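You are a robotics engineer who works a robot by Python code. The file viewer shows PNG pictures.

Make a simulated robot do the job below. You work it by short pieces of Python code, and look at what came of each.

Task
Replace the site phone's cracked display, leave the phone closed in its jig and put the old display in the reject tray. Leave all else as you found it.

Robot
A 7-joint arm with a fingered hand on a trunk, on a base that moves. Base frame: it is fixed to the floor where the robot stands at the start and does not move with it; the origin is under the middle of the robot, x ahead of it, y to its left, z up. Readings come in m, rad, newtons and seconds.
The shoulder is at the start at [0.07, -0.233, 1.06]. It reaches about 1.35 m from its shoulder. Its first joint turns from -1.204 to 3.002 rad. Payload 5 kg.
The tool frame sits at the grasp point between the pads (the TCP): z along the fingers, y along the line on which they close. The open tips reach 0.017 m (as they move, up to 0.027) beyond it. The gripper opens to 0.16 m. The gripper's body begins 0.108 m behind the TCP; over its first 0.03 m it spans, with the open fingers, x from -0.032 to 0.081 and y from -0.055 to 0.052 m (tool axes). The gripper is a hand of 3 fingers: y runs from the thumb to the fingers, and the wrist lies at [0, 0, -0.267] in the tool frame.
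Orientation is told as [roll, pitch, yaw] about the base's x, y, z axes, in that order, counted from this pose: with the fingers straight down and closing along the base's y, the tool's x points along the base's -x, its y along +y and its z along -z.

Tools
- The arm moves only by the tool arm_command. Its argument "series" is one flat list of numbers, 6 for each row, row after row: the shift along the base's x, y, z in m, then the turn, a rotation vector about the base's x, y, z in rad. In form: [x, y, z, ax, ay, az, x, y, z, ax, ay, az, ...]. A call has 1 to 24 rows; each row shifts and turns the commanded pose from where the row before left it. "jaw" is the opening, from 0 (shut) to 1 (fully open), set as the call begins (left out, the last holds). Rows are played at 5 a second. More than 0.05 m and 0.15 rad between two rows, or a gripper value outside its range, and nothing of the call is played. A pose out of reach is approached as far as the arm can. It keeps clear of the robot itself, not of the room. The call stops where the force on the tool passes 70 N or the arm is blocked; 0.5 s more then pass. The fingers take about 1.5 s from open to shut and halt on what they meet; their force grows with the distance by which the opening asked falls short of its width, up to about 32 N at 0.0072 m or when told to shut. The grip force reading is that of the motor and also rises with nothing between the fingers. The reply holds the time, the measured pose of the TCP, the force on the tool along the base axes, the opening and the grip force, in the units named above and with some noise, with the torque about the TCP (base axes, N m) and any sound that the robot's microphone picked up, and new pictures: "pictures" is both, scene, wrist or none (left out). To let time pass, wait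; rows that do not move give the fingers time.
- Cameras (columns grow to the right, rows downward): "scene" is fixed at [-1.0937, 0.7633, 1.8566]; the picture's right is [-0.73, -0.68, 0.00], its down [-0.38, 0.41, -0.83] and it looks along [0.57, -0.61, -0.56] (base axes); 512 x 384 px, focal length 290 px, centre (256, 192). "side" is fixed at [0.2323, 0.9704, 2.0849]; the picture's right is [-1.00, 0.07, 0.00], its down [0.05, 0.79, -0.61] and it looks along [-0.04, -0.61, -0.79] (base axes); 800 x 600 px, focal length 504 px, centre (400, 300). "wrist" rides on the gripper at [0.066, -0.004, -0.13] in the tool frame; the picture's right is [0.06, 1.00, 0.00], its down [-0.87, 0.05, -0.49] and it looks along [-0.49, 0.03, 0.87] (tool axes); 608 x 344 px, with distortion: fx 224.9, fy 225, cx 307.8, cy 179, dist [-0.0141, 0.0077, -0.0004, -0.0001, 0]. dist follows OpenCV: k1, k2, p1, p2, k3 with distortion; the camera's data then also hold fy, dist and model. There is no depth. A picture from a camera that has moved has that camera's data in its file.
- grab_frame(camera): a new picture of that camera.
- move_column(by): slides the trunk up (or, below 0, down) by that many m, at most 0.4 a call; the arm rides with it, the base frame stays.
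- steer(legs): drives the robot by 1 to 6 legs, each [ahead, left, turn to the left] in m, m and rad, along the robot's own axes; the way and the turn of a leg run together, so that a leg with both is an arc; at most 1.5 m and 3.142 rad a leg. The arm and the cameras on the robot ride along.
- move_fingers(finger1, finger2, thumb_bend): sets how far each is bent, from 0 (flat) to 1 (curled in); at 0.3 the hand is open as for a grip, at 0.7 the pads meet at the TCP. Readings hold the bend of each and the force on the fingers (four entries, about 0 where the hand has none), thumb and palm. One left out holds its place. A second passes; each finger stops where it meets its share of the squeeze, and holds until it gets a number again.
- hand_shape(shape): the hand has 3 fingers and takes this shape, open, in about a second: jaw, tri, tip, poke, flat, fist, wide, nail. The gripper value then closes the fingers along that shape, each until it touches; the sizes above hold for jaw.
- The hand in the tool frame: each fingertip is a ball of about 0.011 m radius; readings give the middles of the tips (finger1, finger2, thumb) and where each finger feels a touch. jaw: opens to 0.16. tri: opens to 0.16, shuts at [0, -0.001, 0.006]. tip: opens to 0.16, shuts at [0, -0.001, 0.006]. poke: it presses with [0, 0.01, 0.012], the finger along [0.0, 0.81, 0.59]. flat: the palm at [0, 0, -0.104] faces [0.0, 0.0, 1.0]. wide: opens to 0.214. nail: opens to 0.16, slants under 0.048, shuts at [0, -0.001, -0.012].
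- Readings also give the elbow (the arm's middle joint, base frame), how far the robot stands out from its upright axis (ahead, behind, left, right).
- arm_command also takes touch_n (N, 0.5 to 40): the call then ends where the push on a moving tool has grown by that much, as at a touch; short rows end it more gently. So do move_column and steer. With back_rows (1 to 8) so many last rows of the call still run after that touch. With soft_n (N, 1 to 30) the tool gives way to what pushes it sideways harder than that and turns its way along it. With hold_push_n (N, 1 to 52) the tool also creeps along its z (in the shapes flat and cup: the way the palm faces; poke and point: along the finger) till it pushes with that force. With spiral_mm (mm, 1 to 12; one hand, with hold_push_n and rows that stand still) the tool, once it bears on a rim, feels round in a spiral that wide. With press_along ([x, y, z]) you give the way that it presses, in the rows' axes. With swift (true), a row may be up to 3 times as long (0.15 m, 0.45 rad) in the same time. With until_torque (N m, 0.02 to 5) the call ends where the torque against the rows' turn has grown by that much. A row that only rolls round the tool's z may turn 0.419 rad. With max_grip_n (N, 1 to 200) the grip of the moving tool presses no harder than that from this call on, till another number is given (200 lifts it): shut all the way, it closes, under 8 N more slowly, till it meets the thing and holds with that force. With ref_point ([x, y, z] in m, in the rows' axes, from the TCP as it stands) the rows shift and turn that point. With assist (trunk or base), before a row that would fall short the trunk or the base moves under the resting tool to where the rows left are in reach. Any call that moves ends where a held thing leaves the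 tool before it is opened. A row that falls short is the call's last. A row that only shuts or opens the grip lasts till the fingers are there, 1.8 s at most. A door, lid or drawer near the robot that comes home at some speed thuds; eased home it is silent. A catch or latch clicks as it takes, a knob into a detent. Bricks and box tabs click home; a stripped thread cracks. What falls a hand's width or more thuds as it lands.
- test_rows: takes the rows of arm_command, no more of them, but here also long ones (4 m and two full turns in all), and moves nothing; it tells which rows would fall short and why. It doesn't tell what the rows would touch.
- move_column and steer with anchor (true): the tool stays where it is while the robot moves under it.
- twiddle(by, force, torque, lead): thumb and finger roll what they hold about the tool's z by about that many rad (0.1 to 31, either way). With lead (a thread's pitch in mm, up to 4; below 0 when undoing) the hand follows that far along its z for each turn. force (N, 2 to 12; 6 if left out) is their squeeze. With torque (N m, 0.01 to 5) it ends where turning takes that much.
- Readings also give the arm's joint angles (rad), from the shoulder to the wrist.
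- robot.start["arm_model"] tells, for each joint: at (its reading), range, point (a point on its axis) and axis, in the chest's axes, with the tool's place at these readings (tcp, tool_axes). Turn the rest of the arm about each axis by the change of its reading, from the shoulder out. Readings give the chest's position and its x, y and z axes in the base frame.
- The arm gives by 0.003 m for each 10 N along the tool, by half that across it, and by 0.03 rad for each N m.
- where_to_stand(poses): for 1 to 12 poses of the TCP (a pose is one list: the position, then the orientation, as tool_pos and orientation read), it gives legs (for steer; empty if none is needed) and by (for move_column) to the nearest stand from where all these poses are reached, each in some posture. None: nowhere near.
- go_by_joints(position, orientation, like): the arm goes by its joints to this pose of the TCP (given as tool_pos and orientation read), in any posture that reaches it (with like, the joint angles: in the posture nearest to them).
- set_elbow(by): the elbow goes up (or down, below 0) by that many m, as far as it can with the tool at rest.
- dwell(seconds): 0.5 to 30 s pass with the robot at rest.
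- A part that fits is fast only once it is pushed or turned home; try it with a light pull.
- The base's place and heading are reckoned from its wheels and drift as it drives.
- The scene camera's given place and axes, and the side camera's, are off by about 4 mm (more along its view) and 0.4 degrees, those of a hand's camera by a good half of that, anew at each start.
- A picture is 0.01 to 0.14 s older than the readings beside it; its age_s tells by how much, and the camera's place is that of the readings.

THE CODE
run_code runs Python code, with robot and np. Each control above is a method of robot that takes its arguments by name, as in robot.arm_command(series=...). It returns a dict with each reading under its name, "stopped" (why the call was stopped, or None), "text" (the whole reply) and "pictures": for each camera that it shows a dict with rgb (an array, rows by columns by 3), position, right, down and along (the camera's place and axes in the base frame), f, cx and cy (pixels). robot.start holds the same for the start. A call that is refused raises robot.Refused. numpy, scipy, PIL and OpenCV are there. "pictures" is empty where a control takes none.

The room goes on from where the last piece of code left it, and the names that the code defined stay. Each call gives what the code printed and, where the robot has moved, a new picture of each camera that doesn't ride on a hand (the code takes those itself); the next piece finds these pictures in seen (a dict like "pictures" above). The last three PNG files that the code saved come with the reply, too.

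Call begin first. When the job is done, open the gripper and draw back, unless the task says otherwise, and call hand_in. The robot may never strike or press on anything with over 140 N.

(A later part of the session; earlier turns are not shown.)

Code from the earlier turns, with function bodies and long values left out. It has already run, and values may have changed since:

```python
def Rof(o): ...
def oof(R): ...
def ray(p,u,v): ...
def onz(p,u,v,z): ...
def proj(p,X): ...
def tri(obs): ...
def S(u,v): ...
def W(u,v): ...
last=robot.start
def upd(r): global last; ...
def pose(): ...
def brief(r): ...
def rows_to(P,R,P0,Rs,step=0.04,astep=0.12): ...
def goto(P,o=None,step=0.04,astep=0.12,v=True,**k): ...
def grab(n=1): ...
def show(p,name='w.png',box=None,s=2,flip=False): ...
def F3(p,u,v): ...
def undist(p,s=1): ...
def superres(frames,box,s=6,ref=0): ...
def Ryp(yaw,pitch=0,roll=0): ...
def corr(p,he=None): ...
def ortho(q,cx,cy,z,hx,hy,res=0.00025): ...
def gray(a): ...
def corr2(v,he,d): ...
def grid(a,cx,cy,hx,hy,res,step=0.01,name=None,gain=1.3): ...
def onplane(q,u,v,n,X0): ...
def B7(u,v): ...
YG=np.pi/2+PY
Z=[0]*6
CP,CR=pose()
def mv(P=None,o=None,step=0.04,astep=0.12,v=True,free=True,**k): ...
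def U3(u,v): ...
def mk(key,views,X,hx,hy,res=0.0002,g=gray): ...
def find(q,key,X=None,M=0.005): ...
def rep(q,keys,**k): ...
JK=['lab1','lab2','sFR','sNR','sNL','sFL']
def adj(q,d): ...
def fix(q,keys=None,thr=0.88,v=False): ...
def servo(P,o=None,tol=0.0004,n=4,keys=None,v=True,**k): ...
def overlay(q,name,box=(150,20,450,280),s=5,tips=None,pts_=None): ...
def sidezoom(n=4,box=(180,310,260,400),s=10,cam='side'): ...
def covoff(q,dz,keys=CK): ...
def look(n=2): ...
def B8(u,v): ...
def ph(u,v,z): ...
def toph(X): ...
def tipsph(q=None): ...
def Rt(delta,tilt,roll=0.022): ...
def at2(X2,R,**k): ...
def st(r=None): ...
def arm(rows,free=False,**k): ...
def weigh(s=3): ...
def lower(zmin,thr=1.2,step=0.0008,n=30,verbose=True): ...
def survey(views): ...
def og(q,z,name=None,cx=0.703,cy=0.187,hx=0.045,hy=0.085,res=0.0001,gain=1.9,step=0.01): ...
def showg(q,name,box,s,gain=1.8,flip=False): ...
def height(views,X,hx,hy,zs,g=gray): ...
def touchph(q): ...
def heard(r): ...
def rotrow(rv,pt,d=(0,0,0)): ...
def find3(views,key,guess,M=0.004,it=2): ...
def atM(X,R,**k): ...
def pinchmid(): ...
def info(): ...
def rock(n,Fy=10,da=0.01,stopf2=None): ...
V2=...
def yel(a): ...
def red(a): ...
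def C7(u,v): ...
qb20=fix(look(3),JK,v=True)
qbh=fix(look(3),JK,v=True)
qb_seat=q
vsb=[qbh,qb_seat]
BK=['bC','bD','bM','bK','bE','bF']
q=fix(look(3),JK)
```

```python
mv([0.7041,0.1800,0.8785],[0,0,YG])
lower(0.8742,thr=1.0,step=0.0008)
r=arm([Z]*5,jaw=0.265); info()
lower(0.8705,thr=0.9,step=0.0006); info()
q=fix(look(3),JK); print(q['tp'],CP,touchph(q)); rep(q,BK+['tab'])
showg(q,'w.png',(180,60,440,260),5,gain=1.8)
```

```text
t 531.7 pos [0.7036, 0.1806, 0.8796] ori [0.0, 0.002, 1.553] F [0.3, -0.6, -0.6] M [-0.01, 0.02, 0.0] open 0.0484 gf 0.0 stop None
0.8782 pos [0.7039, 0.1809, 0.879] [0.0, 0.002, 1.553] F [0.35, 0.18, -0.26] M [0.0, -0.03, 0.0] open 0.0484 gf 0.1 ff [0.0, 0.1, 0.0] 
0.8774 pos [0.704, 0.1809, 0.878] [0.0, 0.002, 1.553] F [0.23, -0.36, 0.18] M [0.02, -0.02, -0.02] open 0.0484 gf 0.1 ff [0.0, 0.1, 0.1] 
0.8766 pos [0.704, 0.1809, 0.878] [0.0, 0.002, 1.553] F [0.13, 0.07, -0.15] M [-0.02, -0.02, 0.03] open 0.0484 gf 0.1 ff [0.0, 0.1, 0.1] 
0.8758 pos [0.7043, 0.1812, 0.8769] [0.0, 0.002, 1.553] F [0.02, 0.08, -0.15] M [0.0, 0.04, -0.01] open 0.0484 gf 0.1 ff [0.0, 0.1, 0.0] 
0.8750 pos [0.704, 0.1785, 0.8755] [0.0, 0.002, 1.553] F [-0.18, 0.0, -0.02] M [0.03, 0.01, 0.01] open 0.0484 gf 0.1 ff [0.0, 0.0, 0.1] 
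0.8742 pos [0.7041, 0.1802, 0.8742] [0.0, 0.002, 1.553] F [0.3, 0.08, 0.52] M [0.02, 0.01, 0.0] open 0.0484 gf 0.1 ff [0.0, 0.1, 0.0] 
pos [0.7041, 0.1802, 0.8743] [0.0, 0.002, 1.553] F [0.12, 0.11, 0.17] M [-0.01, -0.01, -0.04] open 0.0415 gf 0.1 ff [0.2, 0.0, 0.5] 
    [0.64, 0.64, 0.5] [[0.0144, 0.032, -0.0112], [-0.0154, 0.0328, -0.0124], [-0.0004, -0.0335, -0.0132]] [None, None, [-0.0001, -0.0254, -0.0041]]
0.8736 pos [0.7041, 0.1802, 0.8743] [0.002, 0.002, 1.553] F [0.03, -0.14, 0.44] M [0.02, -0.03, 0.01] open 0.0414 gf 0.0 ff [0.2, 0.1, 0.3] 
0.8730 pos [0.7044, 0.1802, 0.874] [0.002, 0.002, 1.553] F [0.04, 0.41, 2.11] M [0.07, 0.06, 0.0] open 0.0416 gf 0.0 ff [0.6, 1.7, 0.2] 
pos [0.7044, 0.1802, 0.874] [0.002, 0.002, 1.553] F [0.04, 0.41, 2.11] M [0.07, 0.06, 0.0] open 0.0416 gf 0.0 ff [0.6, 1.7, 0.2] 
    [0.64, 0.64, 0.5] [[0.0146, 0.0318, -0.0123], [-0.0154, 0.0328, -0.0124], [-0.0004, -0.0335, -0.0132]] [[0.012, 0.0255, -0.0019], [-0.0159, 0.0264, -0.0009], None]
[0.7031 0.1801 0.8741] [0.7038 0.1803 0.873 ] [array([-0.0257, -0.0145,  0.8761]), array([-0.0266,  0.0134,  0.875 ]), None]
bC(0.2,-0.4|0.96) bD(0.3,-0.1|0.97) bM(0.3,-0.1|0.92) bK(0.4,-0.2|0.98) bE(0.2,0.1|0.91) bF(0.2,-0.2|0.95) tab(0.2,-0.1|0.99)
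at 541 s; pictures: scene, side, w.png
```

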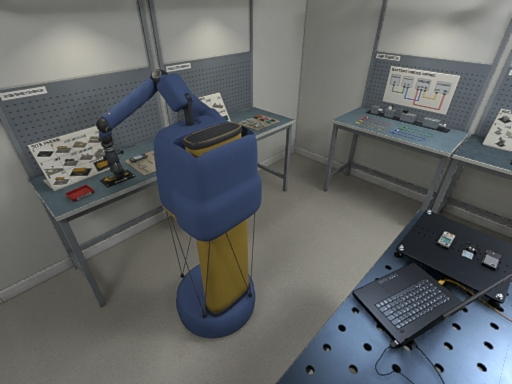

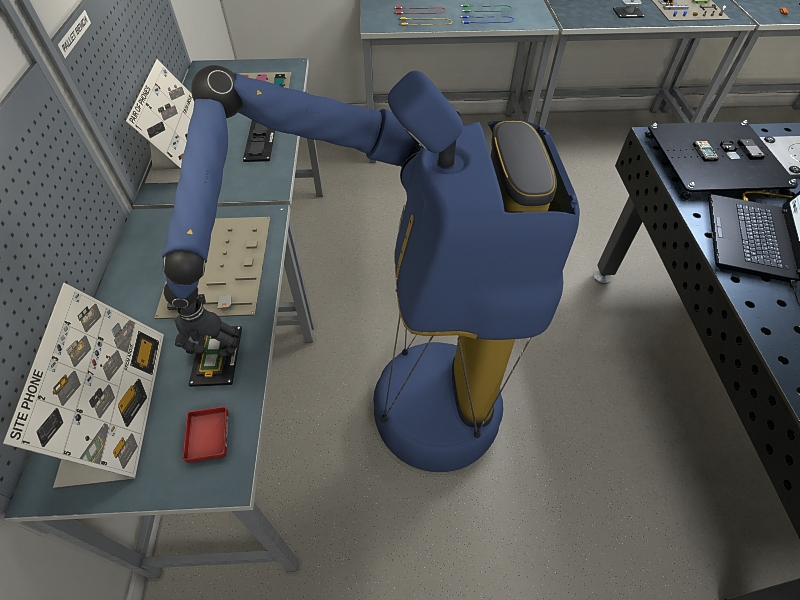

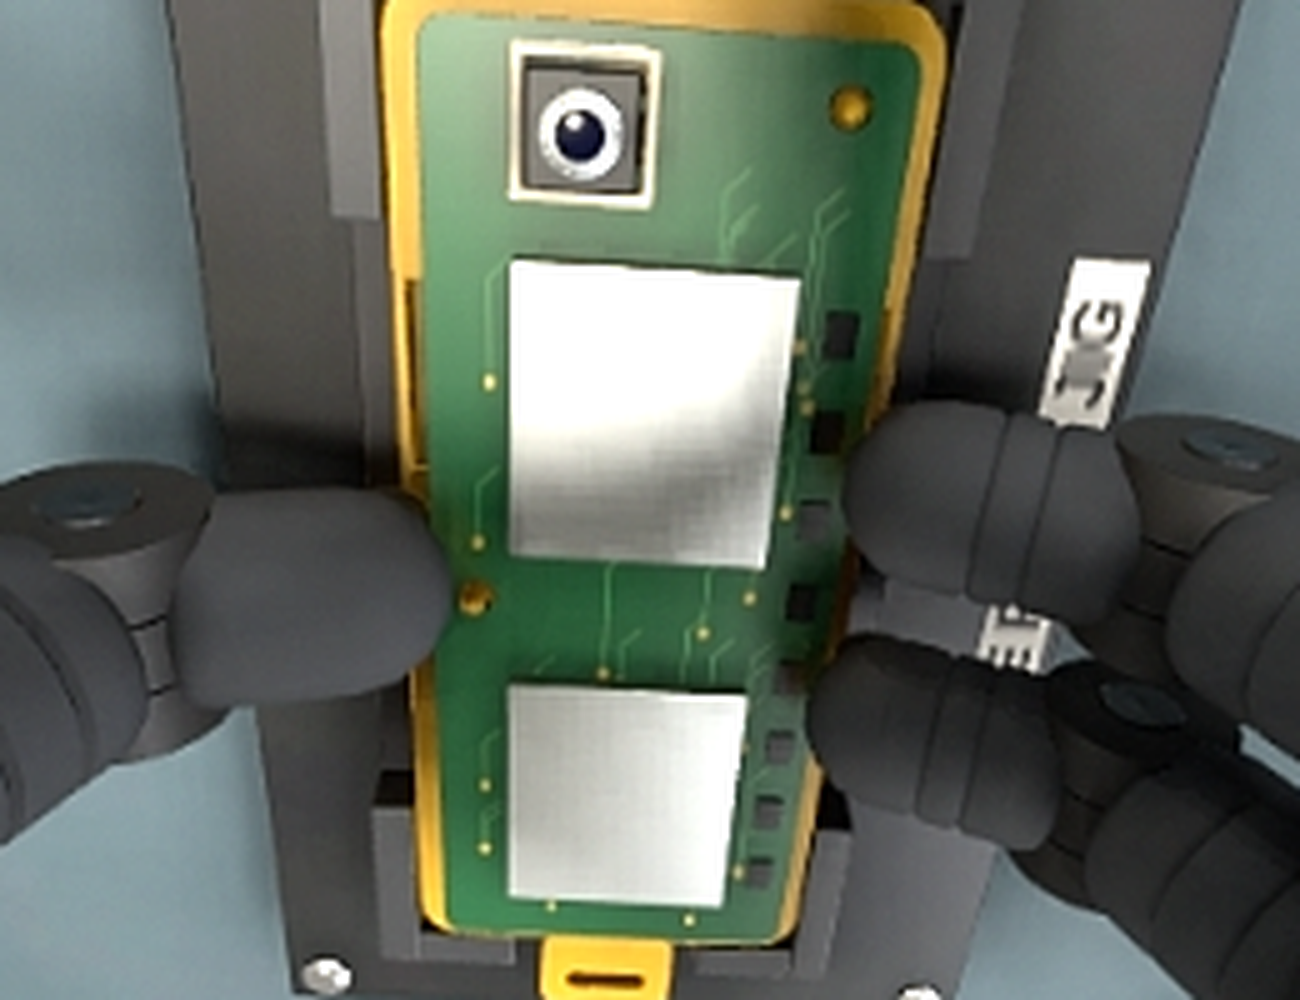

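```python
r=arm([Z]*8,jaw=0.18,max_grip_n=4); info()
q=fix(look(2),JK); print(q['tp'],CP,touchph(q)); rep(q,BK+['tab'])
for i in range(5):
    r=arm([[0,0,0.001,0,0,0],Z,Z,Z]); info()
    if r['stopped'] or min(r['finger forces'][k] for k in (0,1,4))<0.4: break
q=fix(look(2),JK); print(q['tp']); rep(q,BK+['tab'])
showg(q,'w.png',(180,60,440,260),5,gain=1.8)
```

```text
pos [0.7044, 0.1802, 0.8745] [0.0, 0.002, 1.555] F [-0.22, -0.04, 3.78] M [0.0, 0.01, 0.02] open 0.0396 gf 3.4 ff [1.2, 1.9, 5.5] 
    [0.65, 0.65, 0.5] [[0.0152, 0.0305, -0.0123], [-0.0151, 0.0293, -0.0122], [0.0001, -0.0304, -0.014]] [[0.0146, 0.0243, -0.0034], [-0.0153, 0.0242, -0.0047], [-0.0003, -0.025, -0.0046]]
[0.7031 0.1801 0.8745] [0.7038 0.1803 0.873 ] [array([-0.0244, -0.0171,  0.878 ]), array([-0.0244,  0.0128,  0.8792]), array([ 0.0249, -0.0022,  0.8791])]
bC(0.3,-0.3|0.95) bD(0.4,-0.1|0.97) bM(0.4,-0.1|0.93) bK(0.4,-0.2|0.97) bE(0.2,0.1|0.93) bF(0.4,-0.1|0.94) tab(0.3,-0.1|0.99)
pos [0.7043, 0.1806, 0.8747] [0.002, 0.002, 1.555] F [0.25, -0.18, 1.75] M [-0.02, 0.08, 0.01] open 0.0393 gf 4.5 ff [1.4, 2.0, 5.6] 
    [0.65, 0.65, 0.5] [[0.0152, 0.0305, -0.0123], [-0.0151, 0.0293, -0.0122], [0.0001, -0.0304, -0.014]] [[0.015, 0.0244, -0.0037], [-0.0151, 0.0237, -0.0046], [0.0002, -0.0251, -0.0033]]
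pos [0.7027, 0.1806, 0.8753] [0.002, 0.002, 1.555] F [-0.42, 0.2, 1.26] M [0.04, 0.04, 0.01] open 0.039 gf 3.6 ff [0.7, 1.1, 5.8] 
    [0.65, 0.65, 0.51] [[0.0152, 0.0305, -0.0123], [-0.0151, 0.0293, -0.0122], [0.0001, -0.0304, -0.014]] [[0.0161, 0.0245, -0.0029], [-0.0158, 0.0249, -0.0031], [0.0007, -0.0239, -0.0032]]
pos [0.7031, 0.1802, 0.8761] [0.0, 0.002, 1.553] F [0.98, -0.16, -0.28] M [0.02, 0.01, 0.01] open 0.0389 gf 4.5 ff [0.4, 0.8, 6.0] 
    [0.65, 0.65, 0.51] [[0.0152, 0.0305, -0.0123], [-0.0151, 0.0293, -0.0122], [0.0001, -0.0304, -0.014]] [[0.0118, 0.0256, -0.0015], [-0.018, 0.0249, -0.0021], [-0.0006, -0.0244, -0.0024]]
pos [0.7039, 0.1812, 0.8754] [0.0, 0.002, 1.553] F [0.09, 0.08, -0.4] M [0.01, 0.02, 0.02] open 0.0388 gf 3.9 ff [0.5, 0.8, 5.7] 
    [0.65, 0.65, 0.51] [[0.0152, 0.0305, -0.0123], [-0.0151, 0.0293, -0.0122], [0.0005, -0.0296, -0.014]] [[0.0113, 0.025, -0.0021], [-0.018, 0.0249, -0.0018], [-0.0007, -0.024, -0.0032]]
pos [0.7024, 0.1812, 0.8783] [0.0, 0.002, 1.555] F [0.98, -0.24, -0.52] M [0.01, 0.0, 0.03] open 0.0369 gf 4.0 ff [1.2, 1.4, 6.3] 
    [0.66, 0.66, 0.51] [[0.0146, 0.0289, -0.0123], [-0.0153, 0.0287, -0.0118], [0.0004, -0.0297, -0.0138]] [[0.0109, 0.0249, -0.0016], [-0.0184, 0.0251, -0.0024], [0.0, -0.0234, -0.0027]]
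[0.7033 0.1805 0.8784]
bC(-0.6,1.0|0.96) bD(0.3,2.8|0.95) bM(-0.2,2.0|0.85) bK(-0.1,0.6|0.93) bE(-0.1,2.9|0.81) bF(-0.5,2.4|0.94) tab(-0.1,0.4|0.99)
at 548 s; pictures: scene, side, w.png
```

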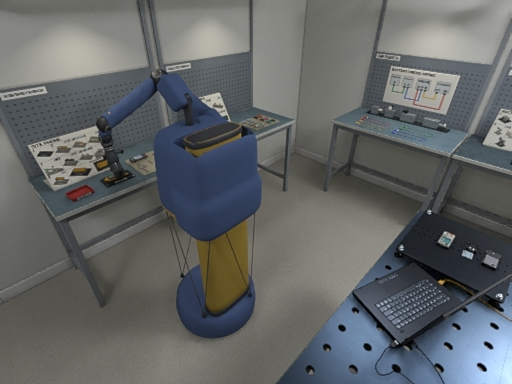

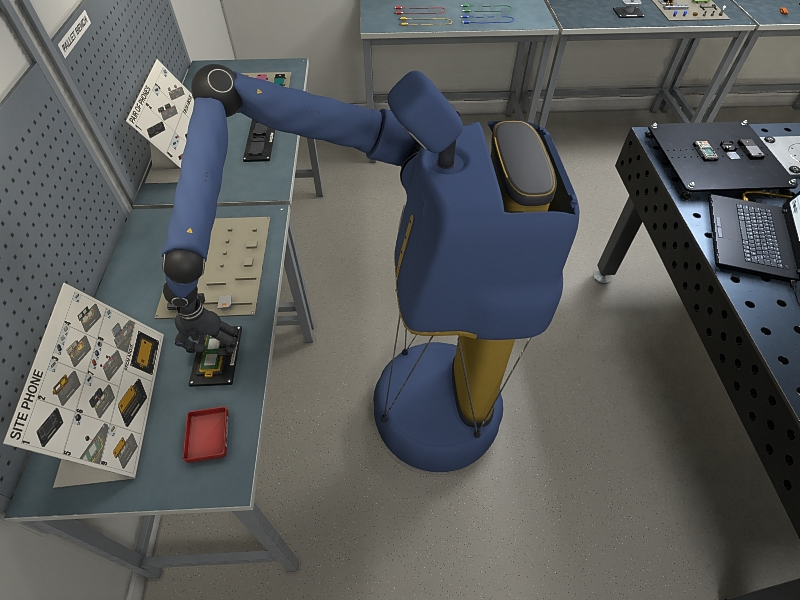

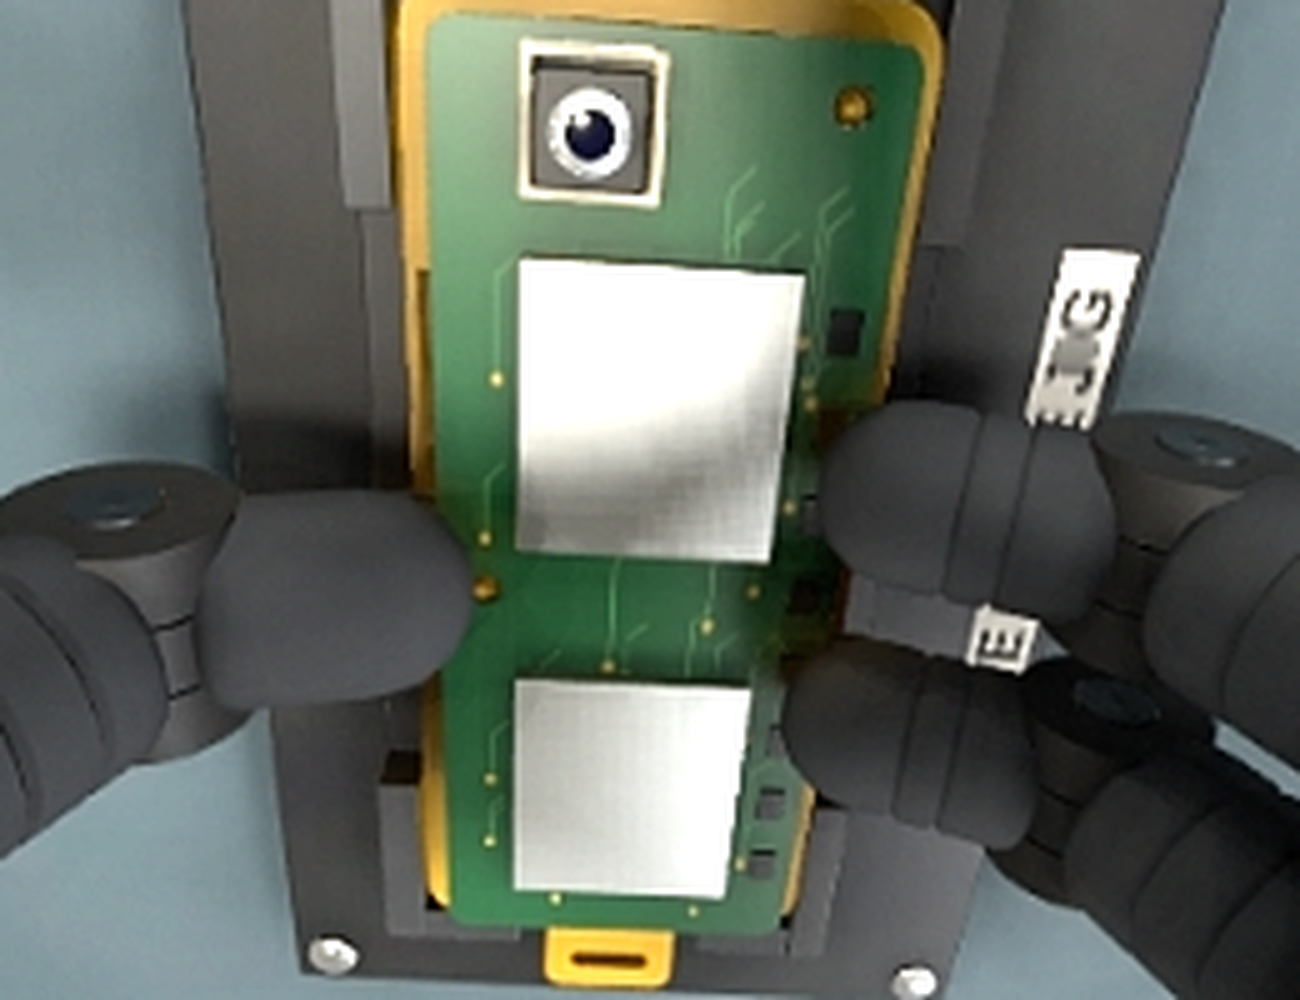

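```python
r=arm([[0.0006,0,0,0,0,0],Z,Z,Z]); st()
for i in range(7):
    fx=last['mean force'][0]
    dx=0.0003 if fx>0.8 else (-0.0003 if fx<-0.8 else 0)
    r=arm([[dx,0,0.001,0,0,0],Z,Z,Z]); st()
    if r['stopped'] or min(r['finger forces'][k] for k in (0,1,4))<0.4: break
info()
q=fix(look(2),JK); print(q['tp']); rep(q,['tab'])
showg(q,'w.png',(180,60,440,260),5,gain=1.8)
print(weigh(3))
```

```text
pos [0.7028, 0.1811, 0.8781] [0.0, 0.002, 1.555] F [0.47, 0.37, -0.04] M [-0.02, -0.01, -0.03] open 0.0366 gf 3.9 ff [1.9, 0.3, 6.4] 
pos [0.7047, 0.1802, 0.8788] [0.0, 0.002, 1.553] F [-0.46, 0.25, -0.06] M [0.01, -0.02, 0.02] open 0.0365 gf 3.8 ff [1.9, 0.4, 6.4] 
pos [0.7043, 0.1802, 0.8797] [0.0, 0.002, 1.553] F [-0.1, 0.14, -0.06] M [0.02, -0.02, 0.01] open 0.0363 gf 4.3 ff [1.2, 0.4, 6.2] 
pos [0.7024, 0.1806, 0.881] [0.0, 0.002, 1.553] F [-0.01, 0.16, -0.05] M [-0.01, -0.03, -0.04] open 0.0363 gf 4.1 ff [1.2, 0.4, 6.3] 
pos [0.7037, 0.1794, 0.8815] [0.0, 0.002, 1.553] F [-0.1, 0.14, -0.15] M [0.03, 0.0, -0.01] open 0.0363 gf 4.2 ff [1.2, 0.4, 6.3] 
pos [0.704, 0.1809, 0.8832] [0.0, 0.002, 1.553] F [0.1, -0.3, -0.34] M [-0.01, -0.01, 0.02] open 0.0363 gf 4.4 ff [1.2, 0.4, 6.3] 
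pos [0.7044, 0.1804, 0.8844] [0.0, 0.002, 1.553] F [-0.22, 0.13, -0.45] M [0.0, -0.02, 0.04] open 0.0363 gf 4.5 ff [1.2, 0.4, 6.4] 
pos [0.7044, 0.1807, 0.8843] [0.0, 0.002, 1.553] F [0.03, 0.08, -0.48] M [0.03, 0.01, 0.03] open 0.0363 gf 4.2 ff [1.2, 0.4, 6.3] 
pos [0.7044, 0.1807, 0.8843] [0.0, 0.002, 1.553] F [0.03, 0.08, -0.48] M [0.03, 0.01, 0.03] open 0.0363 gf 4.2 ff [1.2, 0.4, 6.3] 
    [0.65, 0.66, 0.52] [[0.0146, 0.0289, -0.0123], [-0.0145, 0.0281, -0.0123], [0.0003, -0.029, -0.0144]] [[0.0105, 0.0261, -0.0013], [-0.0146, 0.0237, -0.0017], [-0.0014, -0.0234, -0.003]]
[0.7045 0.1805 0.885 ]
tab(0.2,0.1|0.57)
[-0.11 -0.06 -0.4 ]
at 558 s; pictures: scene, side, w.png
```

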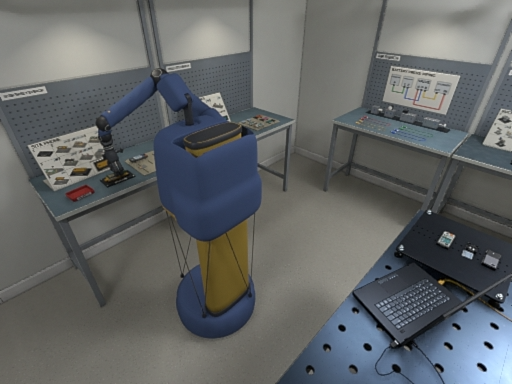

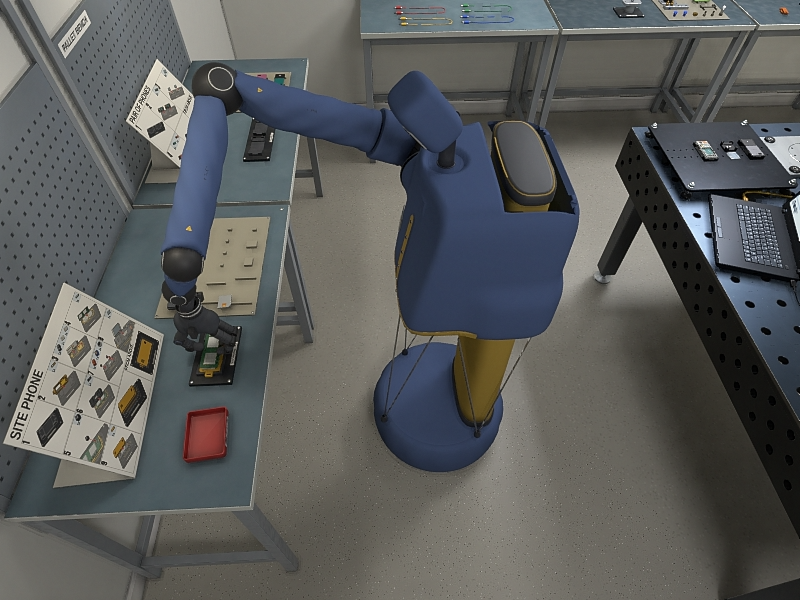

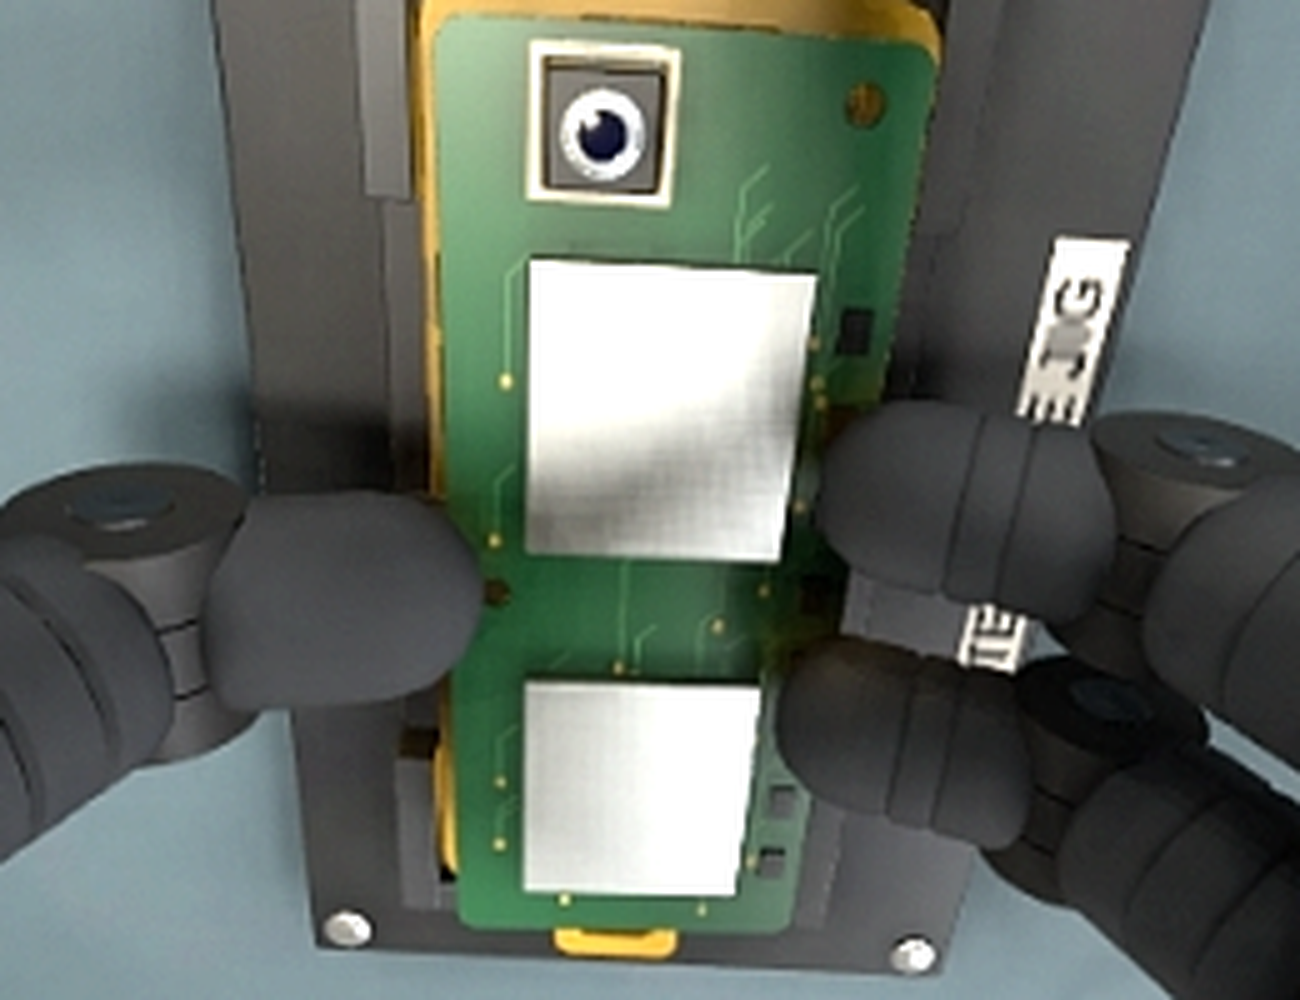

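```python
def avg(n=5):
    T=[];F=[];ff=[]
    for i in range(n):
        r=upd(robot.dwell(seconds=0.5)); F.append(r['fingertips']); ff.append([r['finger forces'][k] for k in (0,1,4)])
        T.append([t if t is not None else [np.nan]*3 for t in (r.get('touch') or [None]*3)])
    print('tips',(1000*np.mean(F,0)).round(1).tolist(),'touch',(1000*np.mean(T,0)).round(1).tolist(),'ff',np.mean(ff,0).round(1))
avg()
qbA=look(2)
r=mv([CP[0],CP[1],0.888],step=0.001)
r=mv([0.638,0.180,0.888],step=0.004); info()
if not r['stopped']:
    q=fix(look(3),JK,v=True); showg(q,'w.png',(60,0,440,300),4,gain=1.8); qopen0=q
```

```text
tips [[14.6, 28.9, -12.3], [-14.5, 28.1, -12.3], [0.3, -29.0, -14.4]] touch [[11.1, 26.4, -1.3], [-15.0, 24.1, -2.0], [-0.9, -23.0, -3.1]] ff [1.2 0.4 6.3]
t 561.3 pos [0.7024, 0.1807, 0.8874] ori [0.0, 0.002, 1.555] F [0.2, 0.4, 0.0] M [-0.07, 0.03, -0.01] open 0.0363 gf 3.7 stop None
t 565.1 pos [0.6389, 0.1805, 0.8886] ori [0.0, 0.002, 1.553] F [0.3, -0.1, 0.1] M [0.01, -0.02, 0.0] open 0.0363 gf 4.5 stop None
pos [0.6389, 0.1805, 0.8886] [0.0, 0.002, 1.553] F [0.3, -0.1, 0.1] M [0.01, -0.02, 0.0] open 0.0363 gf 4.5 ff [1.3, 0.4, 6.1] 
    [0.65, 0.66, 0.52] [[0.0146, 0.0289, -0.0123], [-0.0145, 0.0281, -0.0123], [0.0003, -0.029, -0.0144]] [[0.0112, 0.0261, -0.0011], [-0.0156, 0.0243, -0.0025], [-0.001, -0.023, -0.0035]]
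['sFL'] [-0.0913 -0.0563 -0.1263 -0.4597  0.6054  0.0627] rms 0.07
at 565 s; pictures: scene, side, w.png
```

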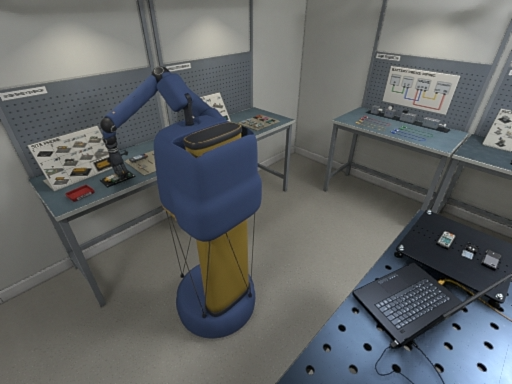

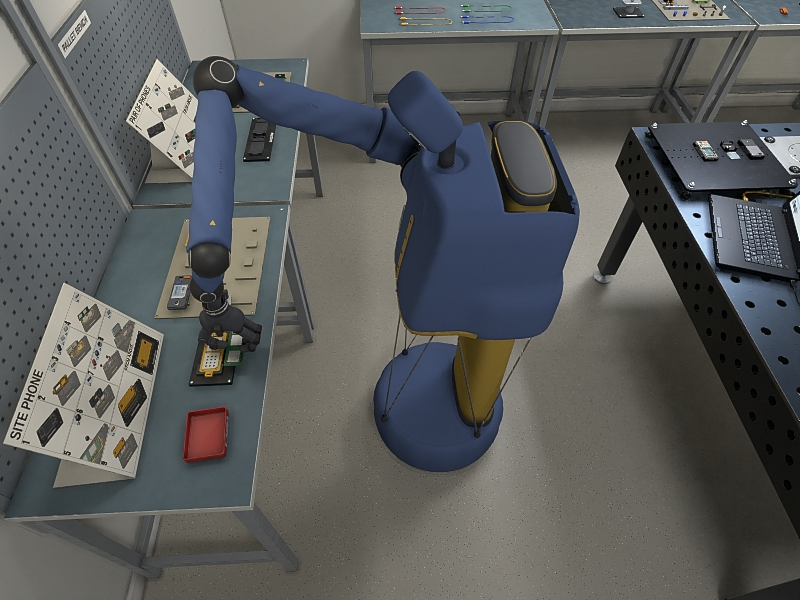

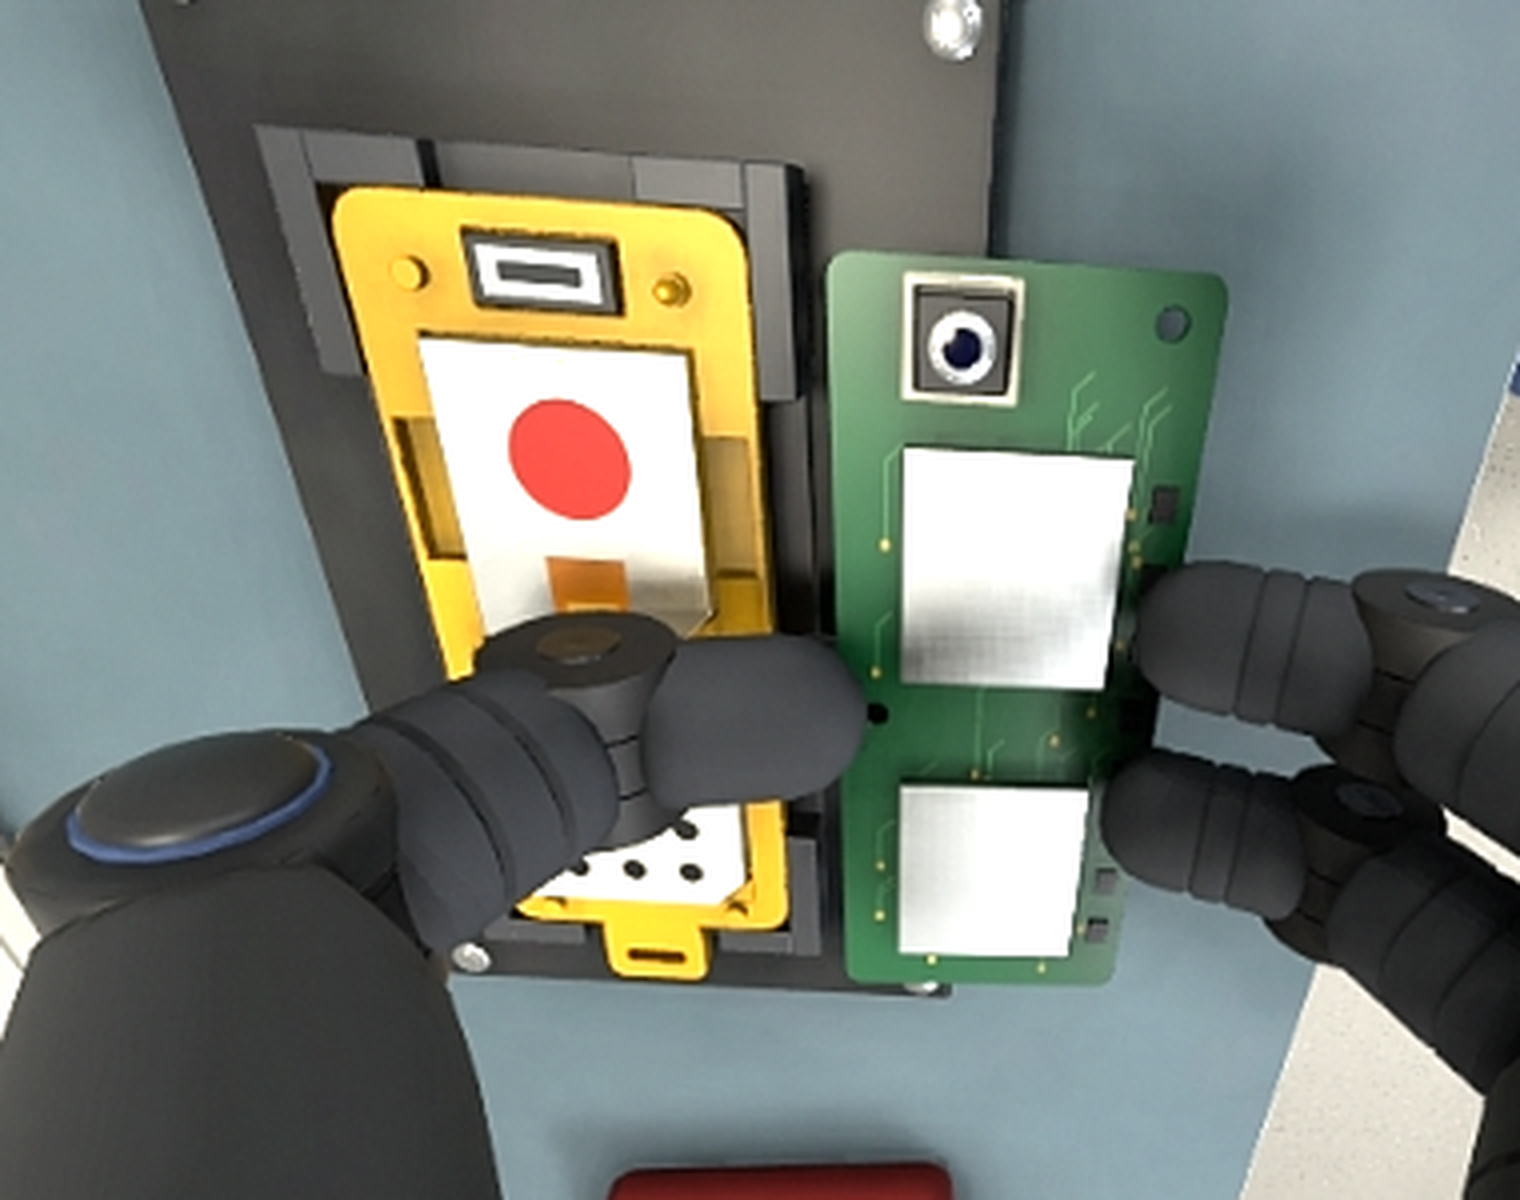

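```python
r=mv([0.640,0.170,0.878],step=0.002)
if not r['stopped']:
    r=mv([0.641,-0.0467,0.876],step=0.005); info()
q=look(3); showg(q,'w.png',(100,0,480,300),4,gain=1.4)
og(q,0.864,'a.png',cx=0.66,cy=-0.045,hx=0.07,hy=0.085,res=0.00012,gain=1.3)
```

```text
t 567.2 pos [0.6398, 0.1705, 0.8775] ori [0.0, 0.002, 1.553] F [0.8, -0.2, -0.8] M [0.01, 0.0, 0.01] open 0.0363 gf 3.8 stop None
t 576.8 pos [0.6388, -0.0459, 0.8773] ori [0.0, 0.0, 1.553] F [0.4, 0.4, -0.3] M [0.05, -0.05, -0.01] open 0.0363 gf 4.1 stop None
pos [0.6388, -0.0459, 0.8773] [0.0, 0.0, 1.553] F [0.4, 0.4, -0.3] M [0.05, -0.05, -0.01] open 0.0363 gf 4.1 ff [1.2, 0.4, 5.6] 
    [0.65, 0.66, 0.52] [[0.0146, 0.0289, -0.0123], [-0.0145, 0.0281, -0.0123], [0.0003, -0.029, -0.0144]] [[0.0108, 0.0254, -0.0012], [-0.0147, 0.0245, -0.0027], [-0.0008, -0.0231, -0.0032]]
at 577 s; pictures: scene, side, w.png, a.png
```

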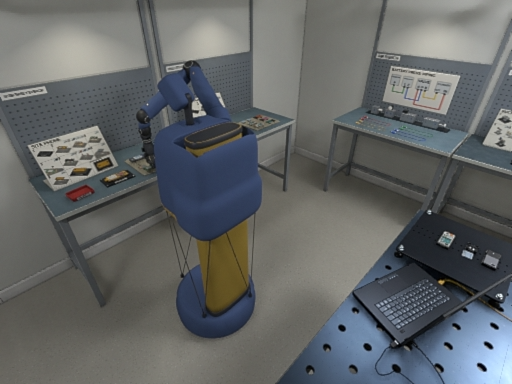

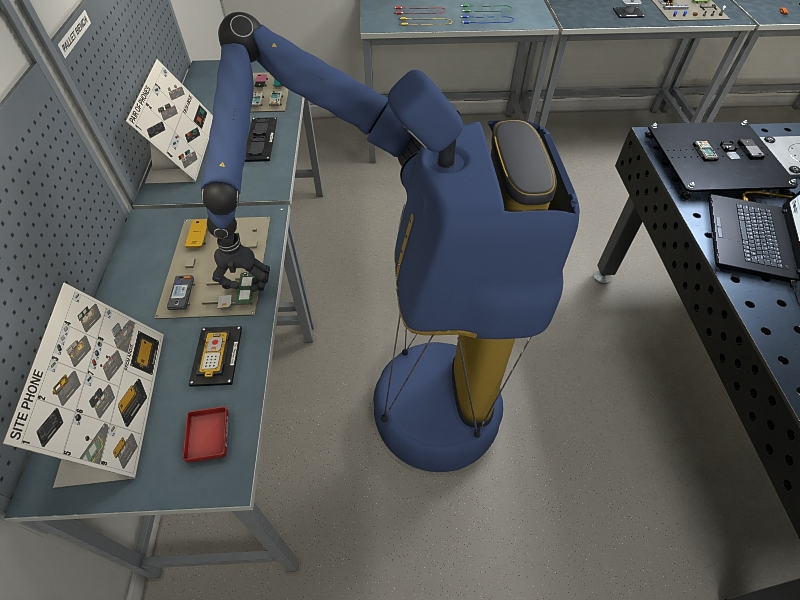

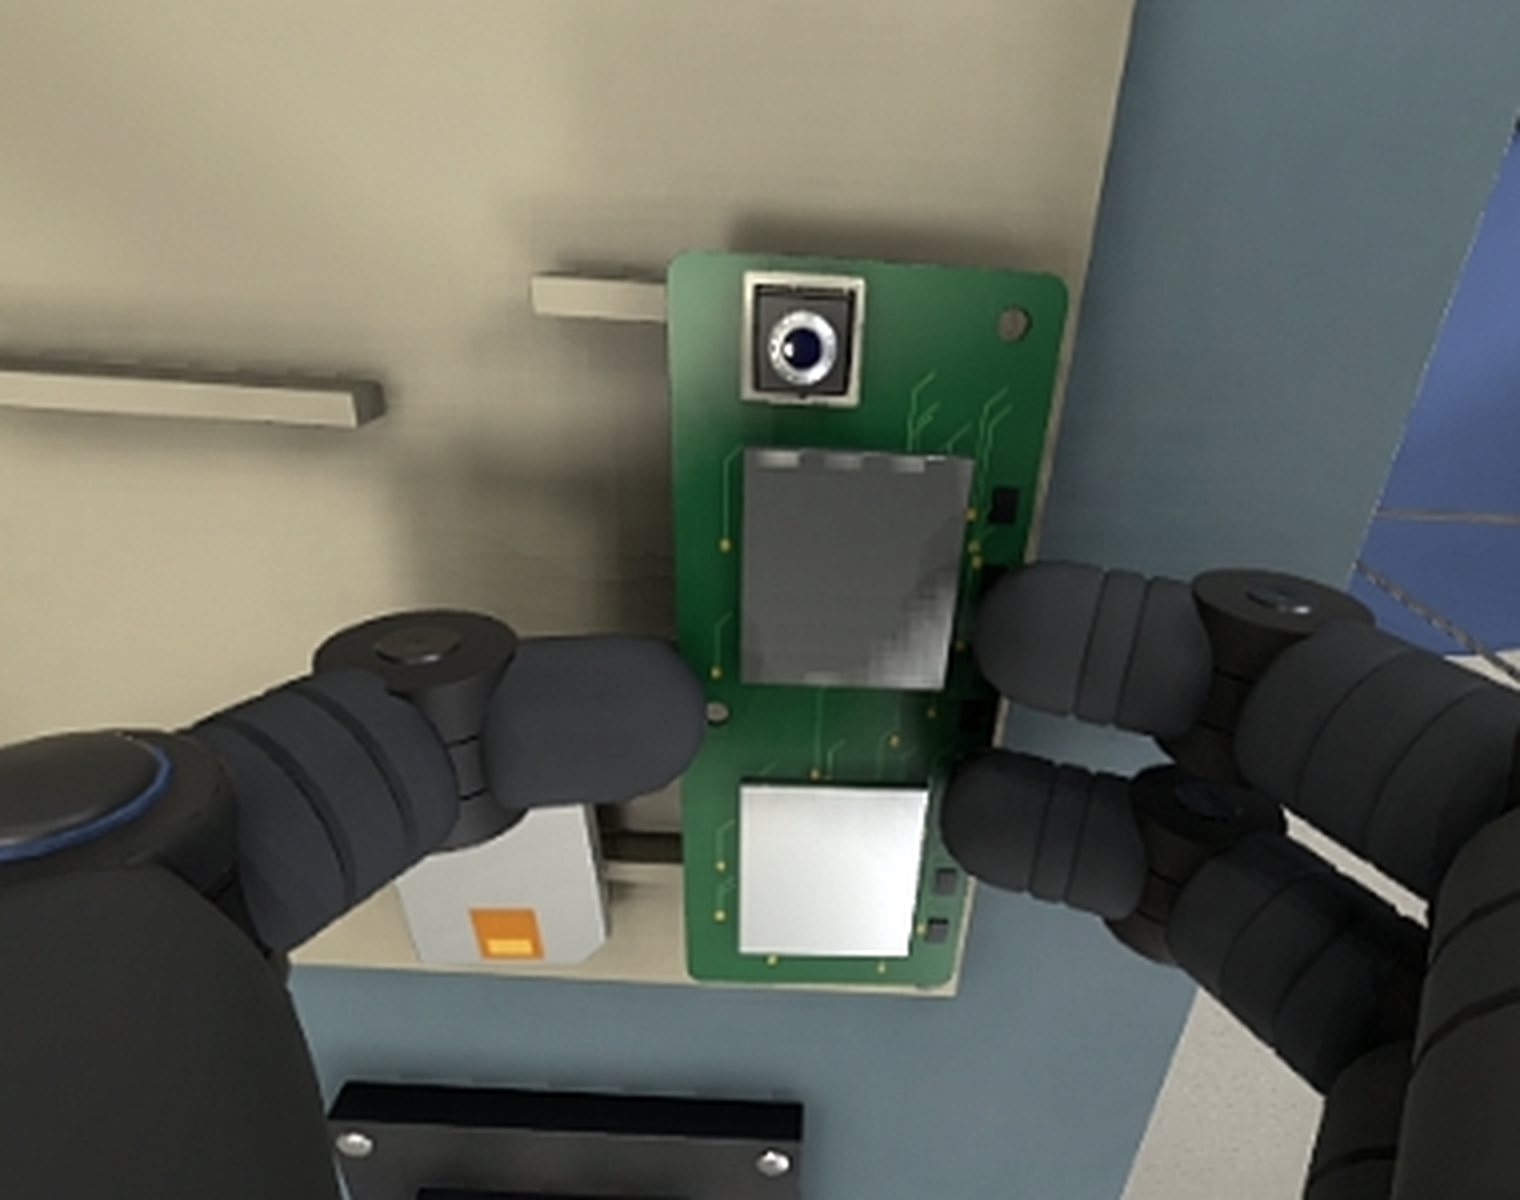

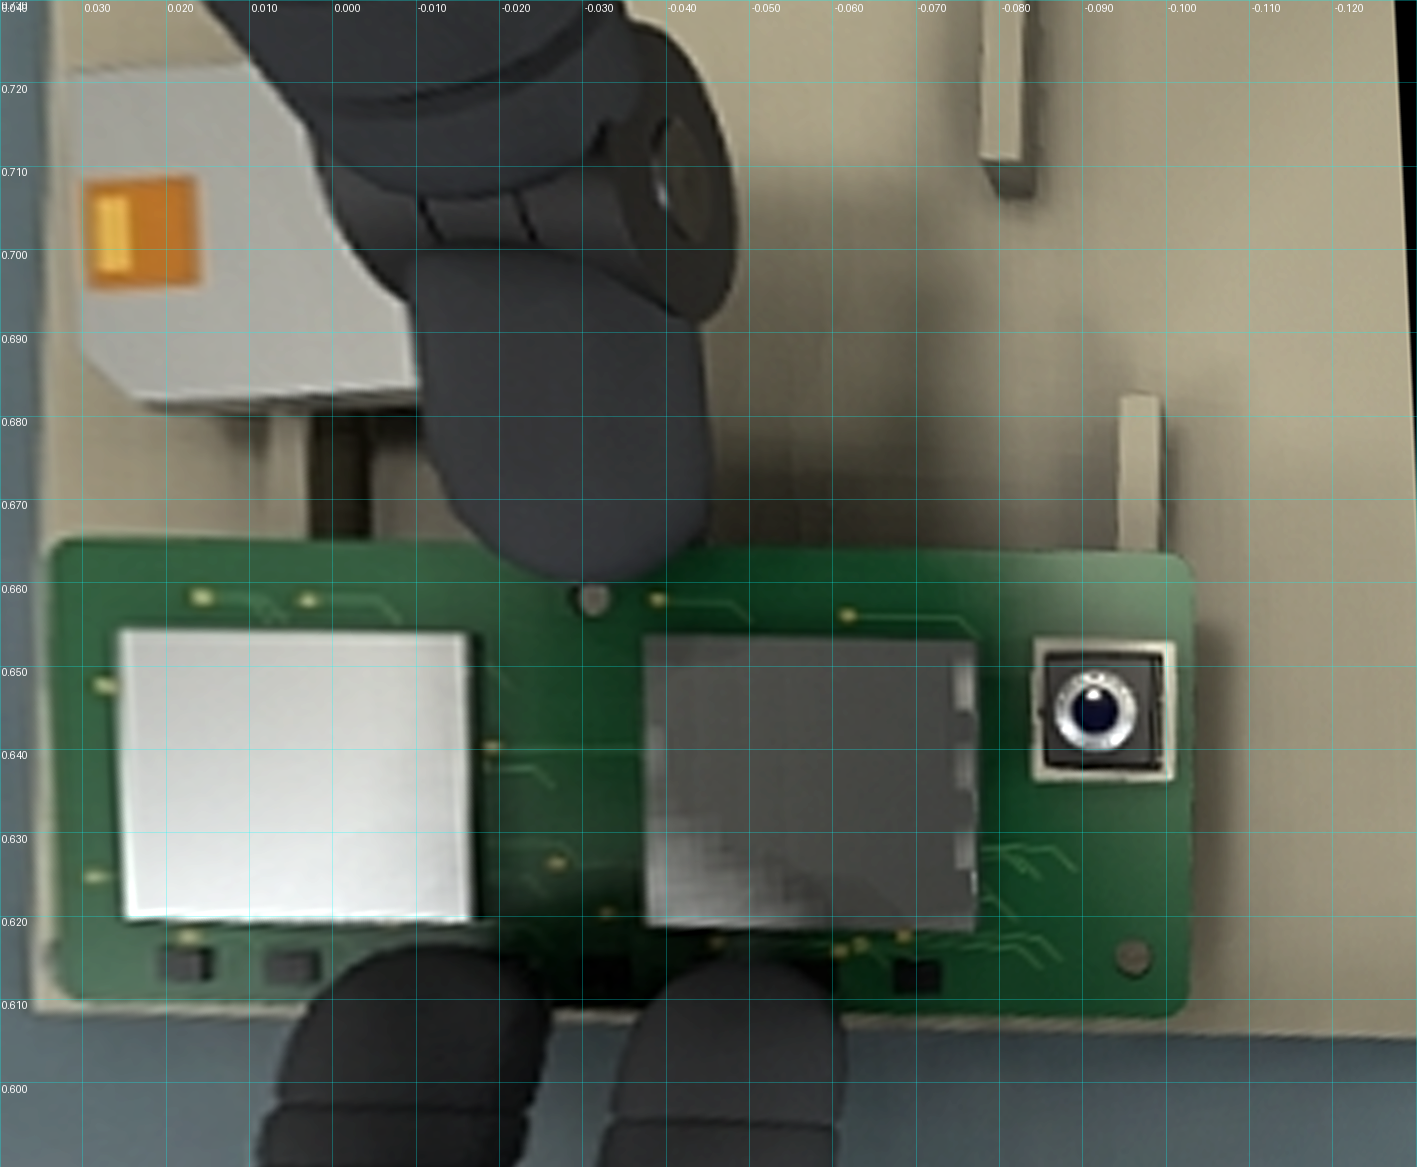

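```python
r=mv([0.6415,-0.0470,0.867],step=0.002)
lower(0.8605,thr=0.7,step=0.0007); info()
PbdRest=CP.copy(); print(PbdRest)
qbdRest0=look(2)
r=arm([Z]*8,jaw=0.26); r=arm([Z]*4,jaw=0.30); info()
qbdRest=look(3); print(qbdRest['tp'])
r=mv(CP+[0,0,0.012],step=0.003); r=mv(CP+[0,0,0.04],step=0.01)
q=look(3); qbdRest2=q
og(q,0.8655,'a.png',cx=0.66,cy=-0.045,hx=0.07,hy=0.085,res=0.00012,gain=1.3)
```

```text
t 578.1 pos [0.64, -0.0467, 0.8698] ori [0.0, 0.002, 1.553] F [1.5, -0.7, -1.1] M [-0.02, -0.02, -0.01] open 0.0363 gf 4.1 stop None
0.8666 pos [0.6399, -0.0468, 0.8678] [0.0, 0.002, 1.553] F [0.01, -0.24, -0.3] M [0.01, 0.01, -0.04] open 0.0363 gf 3.8 ff [1.3, 0.3, 5.6] 
0.8659 pos [0.6399, -0.0468, 0.8678] [0.0, 0.002, 1.553] F [-0.04, 0.06, -0.6] M [0.02, 0.01, -0.01] open 0.0363 gf 4.0 ff [1.3, 0.4, 5.6] 
0.8652 pos [0.6397, -0.0469, 0.8664] [0.0, 0.002, 1.553] F [0.06, 0.14, -0.08] M [0.02, 0.01, 0.0] open 0.0363 gf 3.4 ff [1.4, 0.4, 5.5] 
0.8645 pos [0.6393, -0.0464, 0.8661] [0.0, 0.002, 1.553] F [-0.29, 0.13, -0.19] M [0.02, -0.01, 0.01] open 0.0363 gf 4.0 ff [1.4, 0.4, 5.7] 
0.8638 pos [0.6403, -0.047, 0.8654] [0.0, 0.002, 1.553] F [-0.02, 0.32, -0.51] M [-0.03, 0.02, -0.01] open 0.0363 gf 4.0 ff [1.4, 0.3, 5.6] 
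0.8631 pos [0.6395, -0.0464, 0.8645] [0.002, 0.002, 1.553] F [-0.15, 0.3, 0.47] M [0.0, 0.06, 0.0] open 0.0354 gf 4.2 ff [3.4, 0.4, 5.4] 
0.8624 pos [0.6395, -0.0465, 0.8645] [0.002, 0.002, 1.553] F [0.05, 0.16, 1.67] M [-0.03, 0.01, -0.04] open 0.035 gf 3.9 ff [3.6, 0.5, 5.4] 
pos [0.6395, -0.0465, 0.8645] [0.002, 0.002, 1.553] F [0.05, 0.16, 1.67] M [-0.03, 0.01, -0.04] open 0.035 gf 3.9 ff [3.6, 0.5, 5.4] 
    [0.66, 0.67, 0.52] [[0.0146, 0.0289, -0.0123], [-0.0153, 0.0275, -0.0128], [0.0002, -0.0292, -0.0127]] [[0.0165, 0.0263, -0.0019], [-0.0147, 0.0262, -0.0028], [0.0006, -0.0223, -0.0032]]
[ 0.6413 -0.047   0.8624]
pos [0.6404, -0.0456, 0.8658] [0.001, -0.001, 1.554] F [0.33, -0.16, 2.88] M [0.12, 0.05, -0.04] open 0.0486 gf 0.1 ff [4.9, 7.0, 0.0] 
    [0.61, 0.62, 0.46] [[0.0145, 0.036, -0.011], [-0.0151, 0.0348, -0.012], [0.001, -0.0364, -0.013]] [[0.0091, 0.0326, 0.0005], [-0.0133, 0.0296, -0.0006], None]
[ 0.6392 -0.0463  0.8644]
t 590.3 pos [0.6397, -0.0455, 0.8759] ori [-0.001, 0.003, 1.554] F [-0.2, 0.1, -0.8] M [0.0, 0.0, -0.02] open 0.0486 gf 0.1 stop None
t 591.8 pos [0.6398, -0.0459, 0.9163] ori [-0.001, 0.003, 1.554] F [0.8, 0.6, 0.3] M [0.02, -0.02, -0.04] open 0.0486 gf 0.1 stop None
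at 592 s; pictures: scene, side, a.png
```

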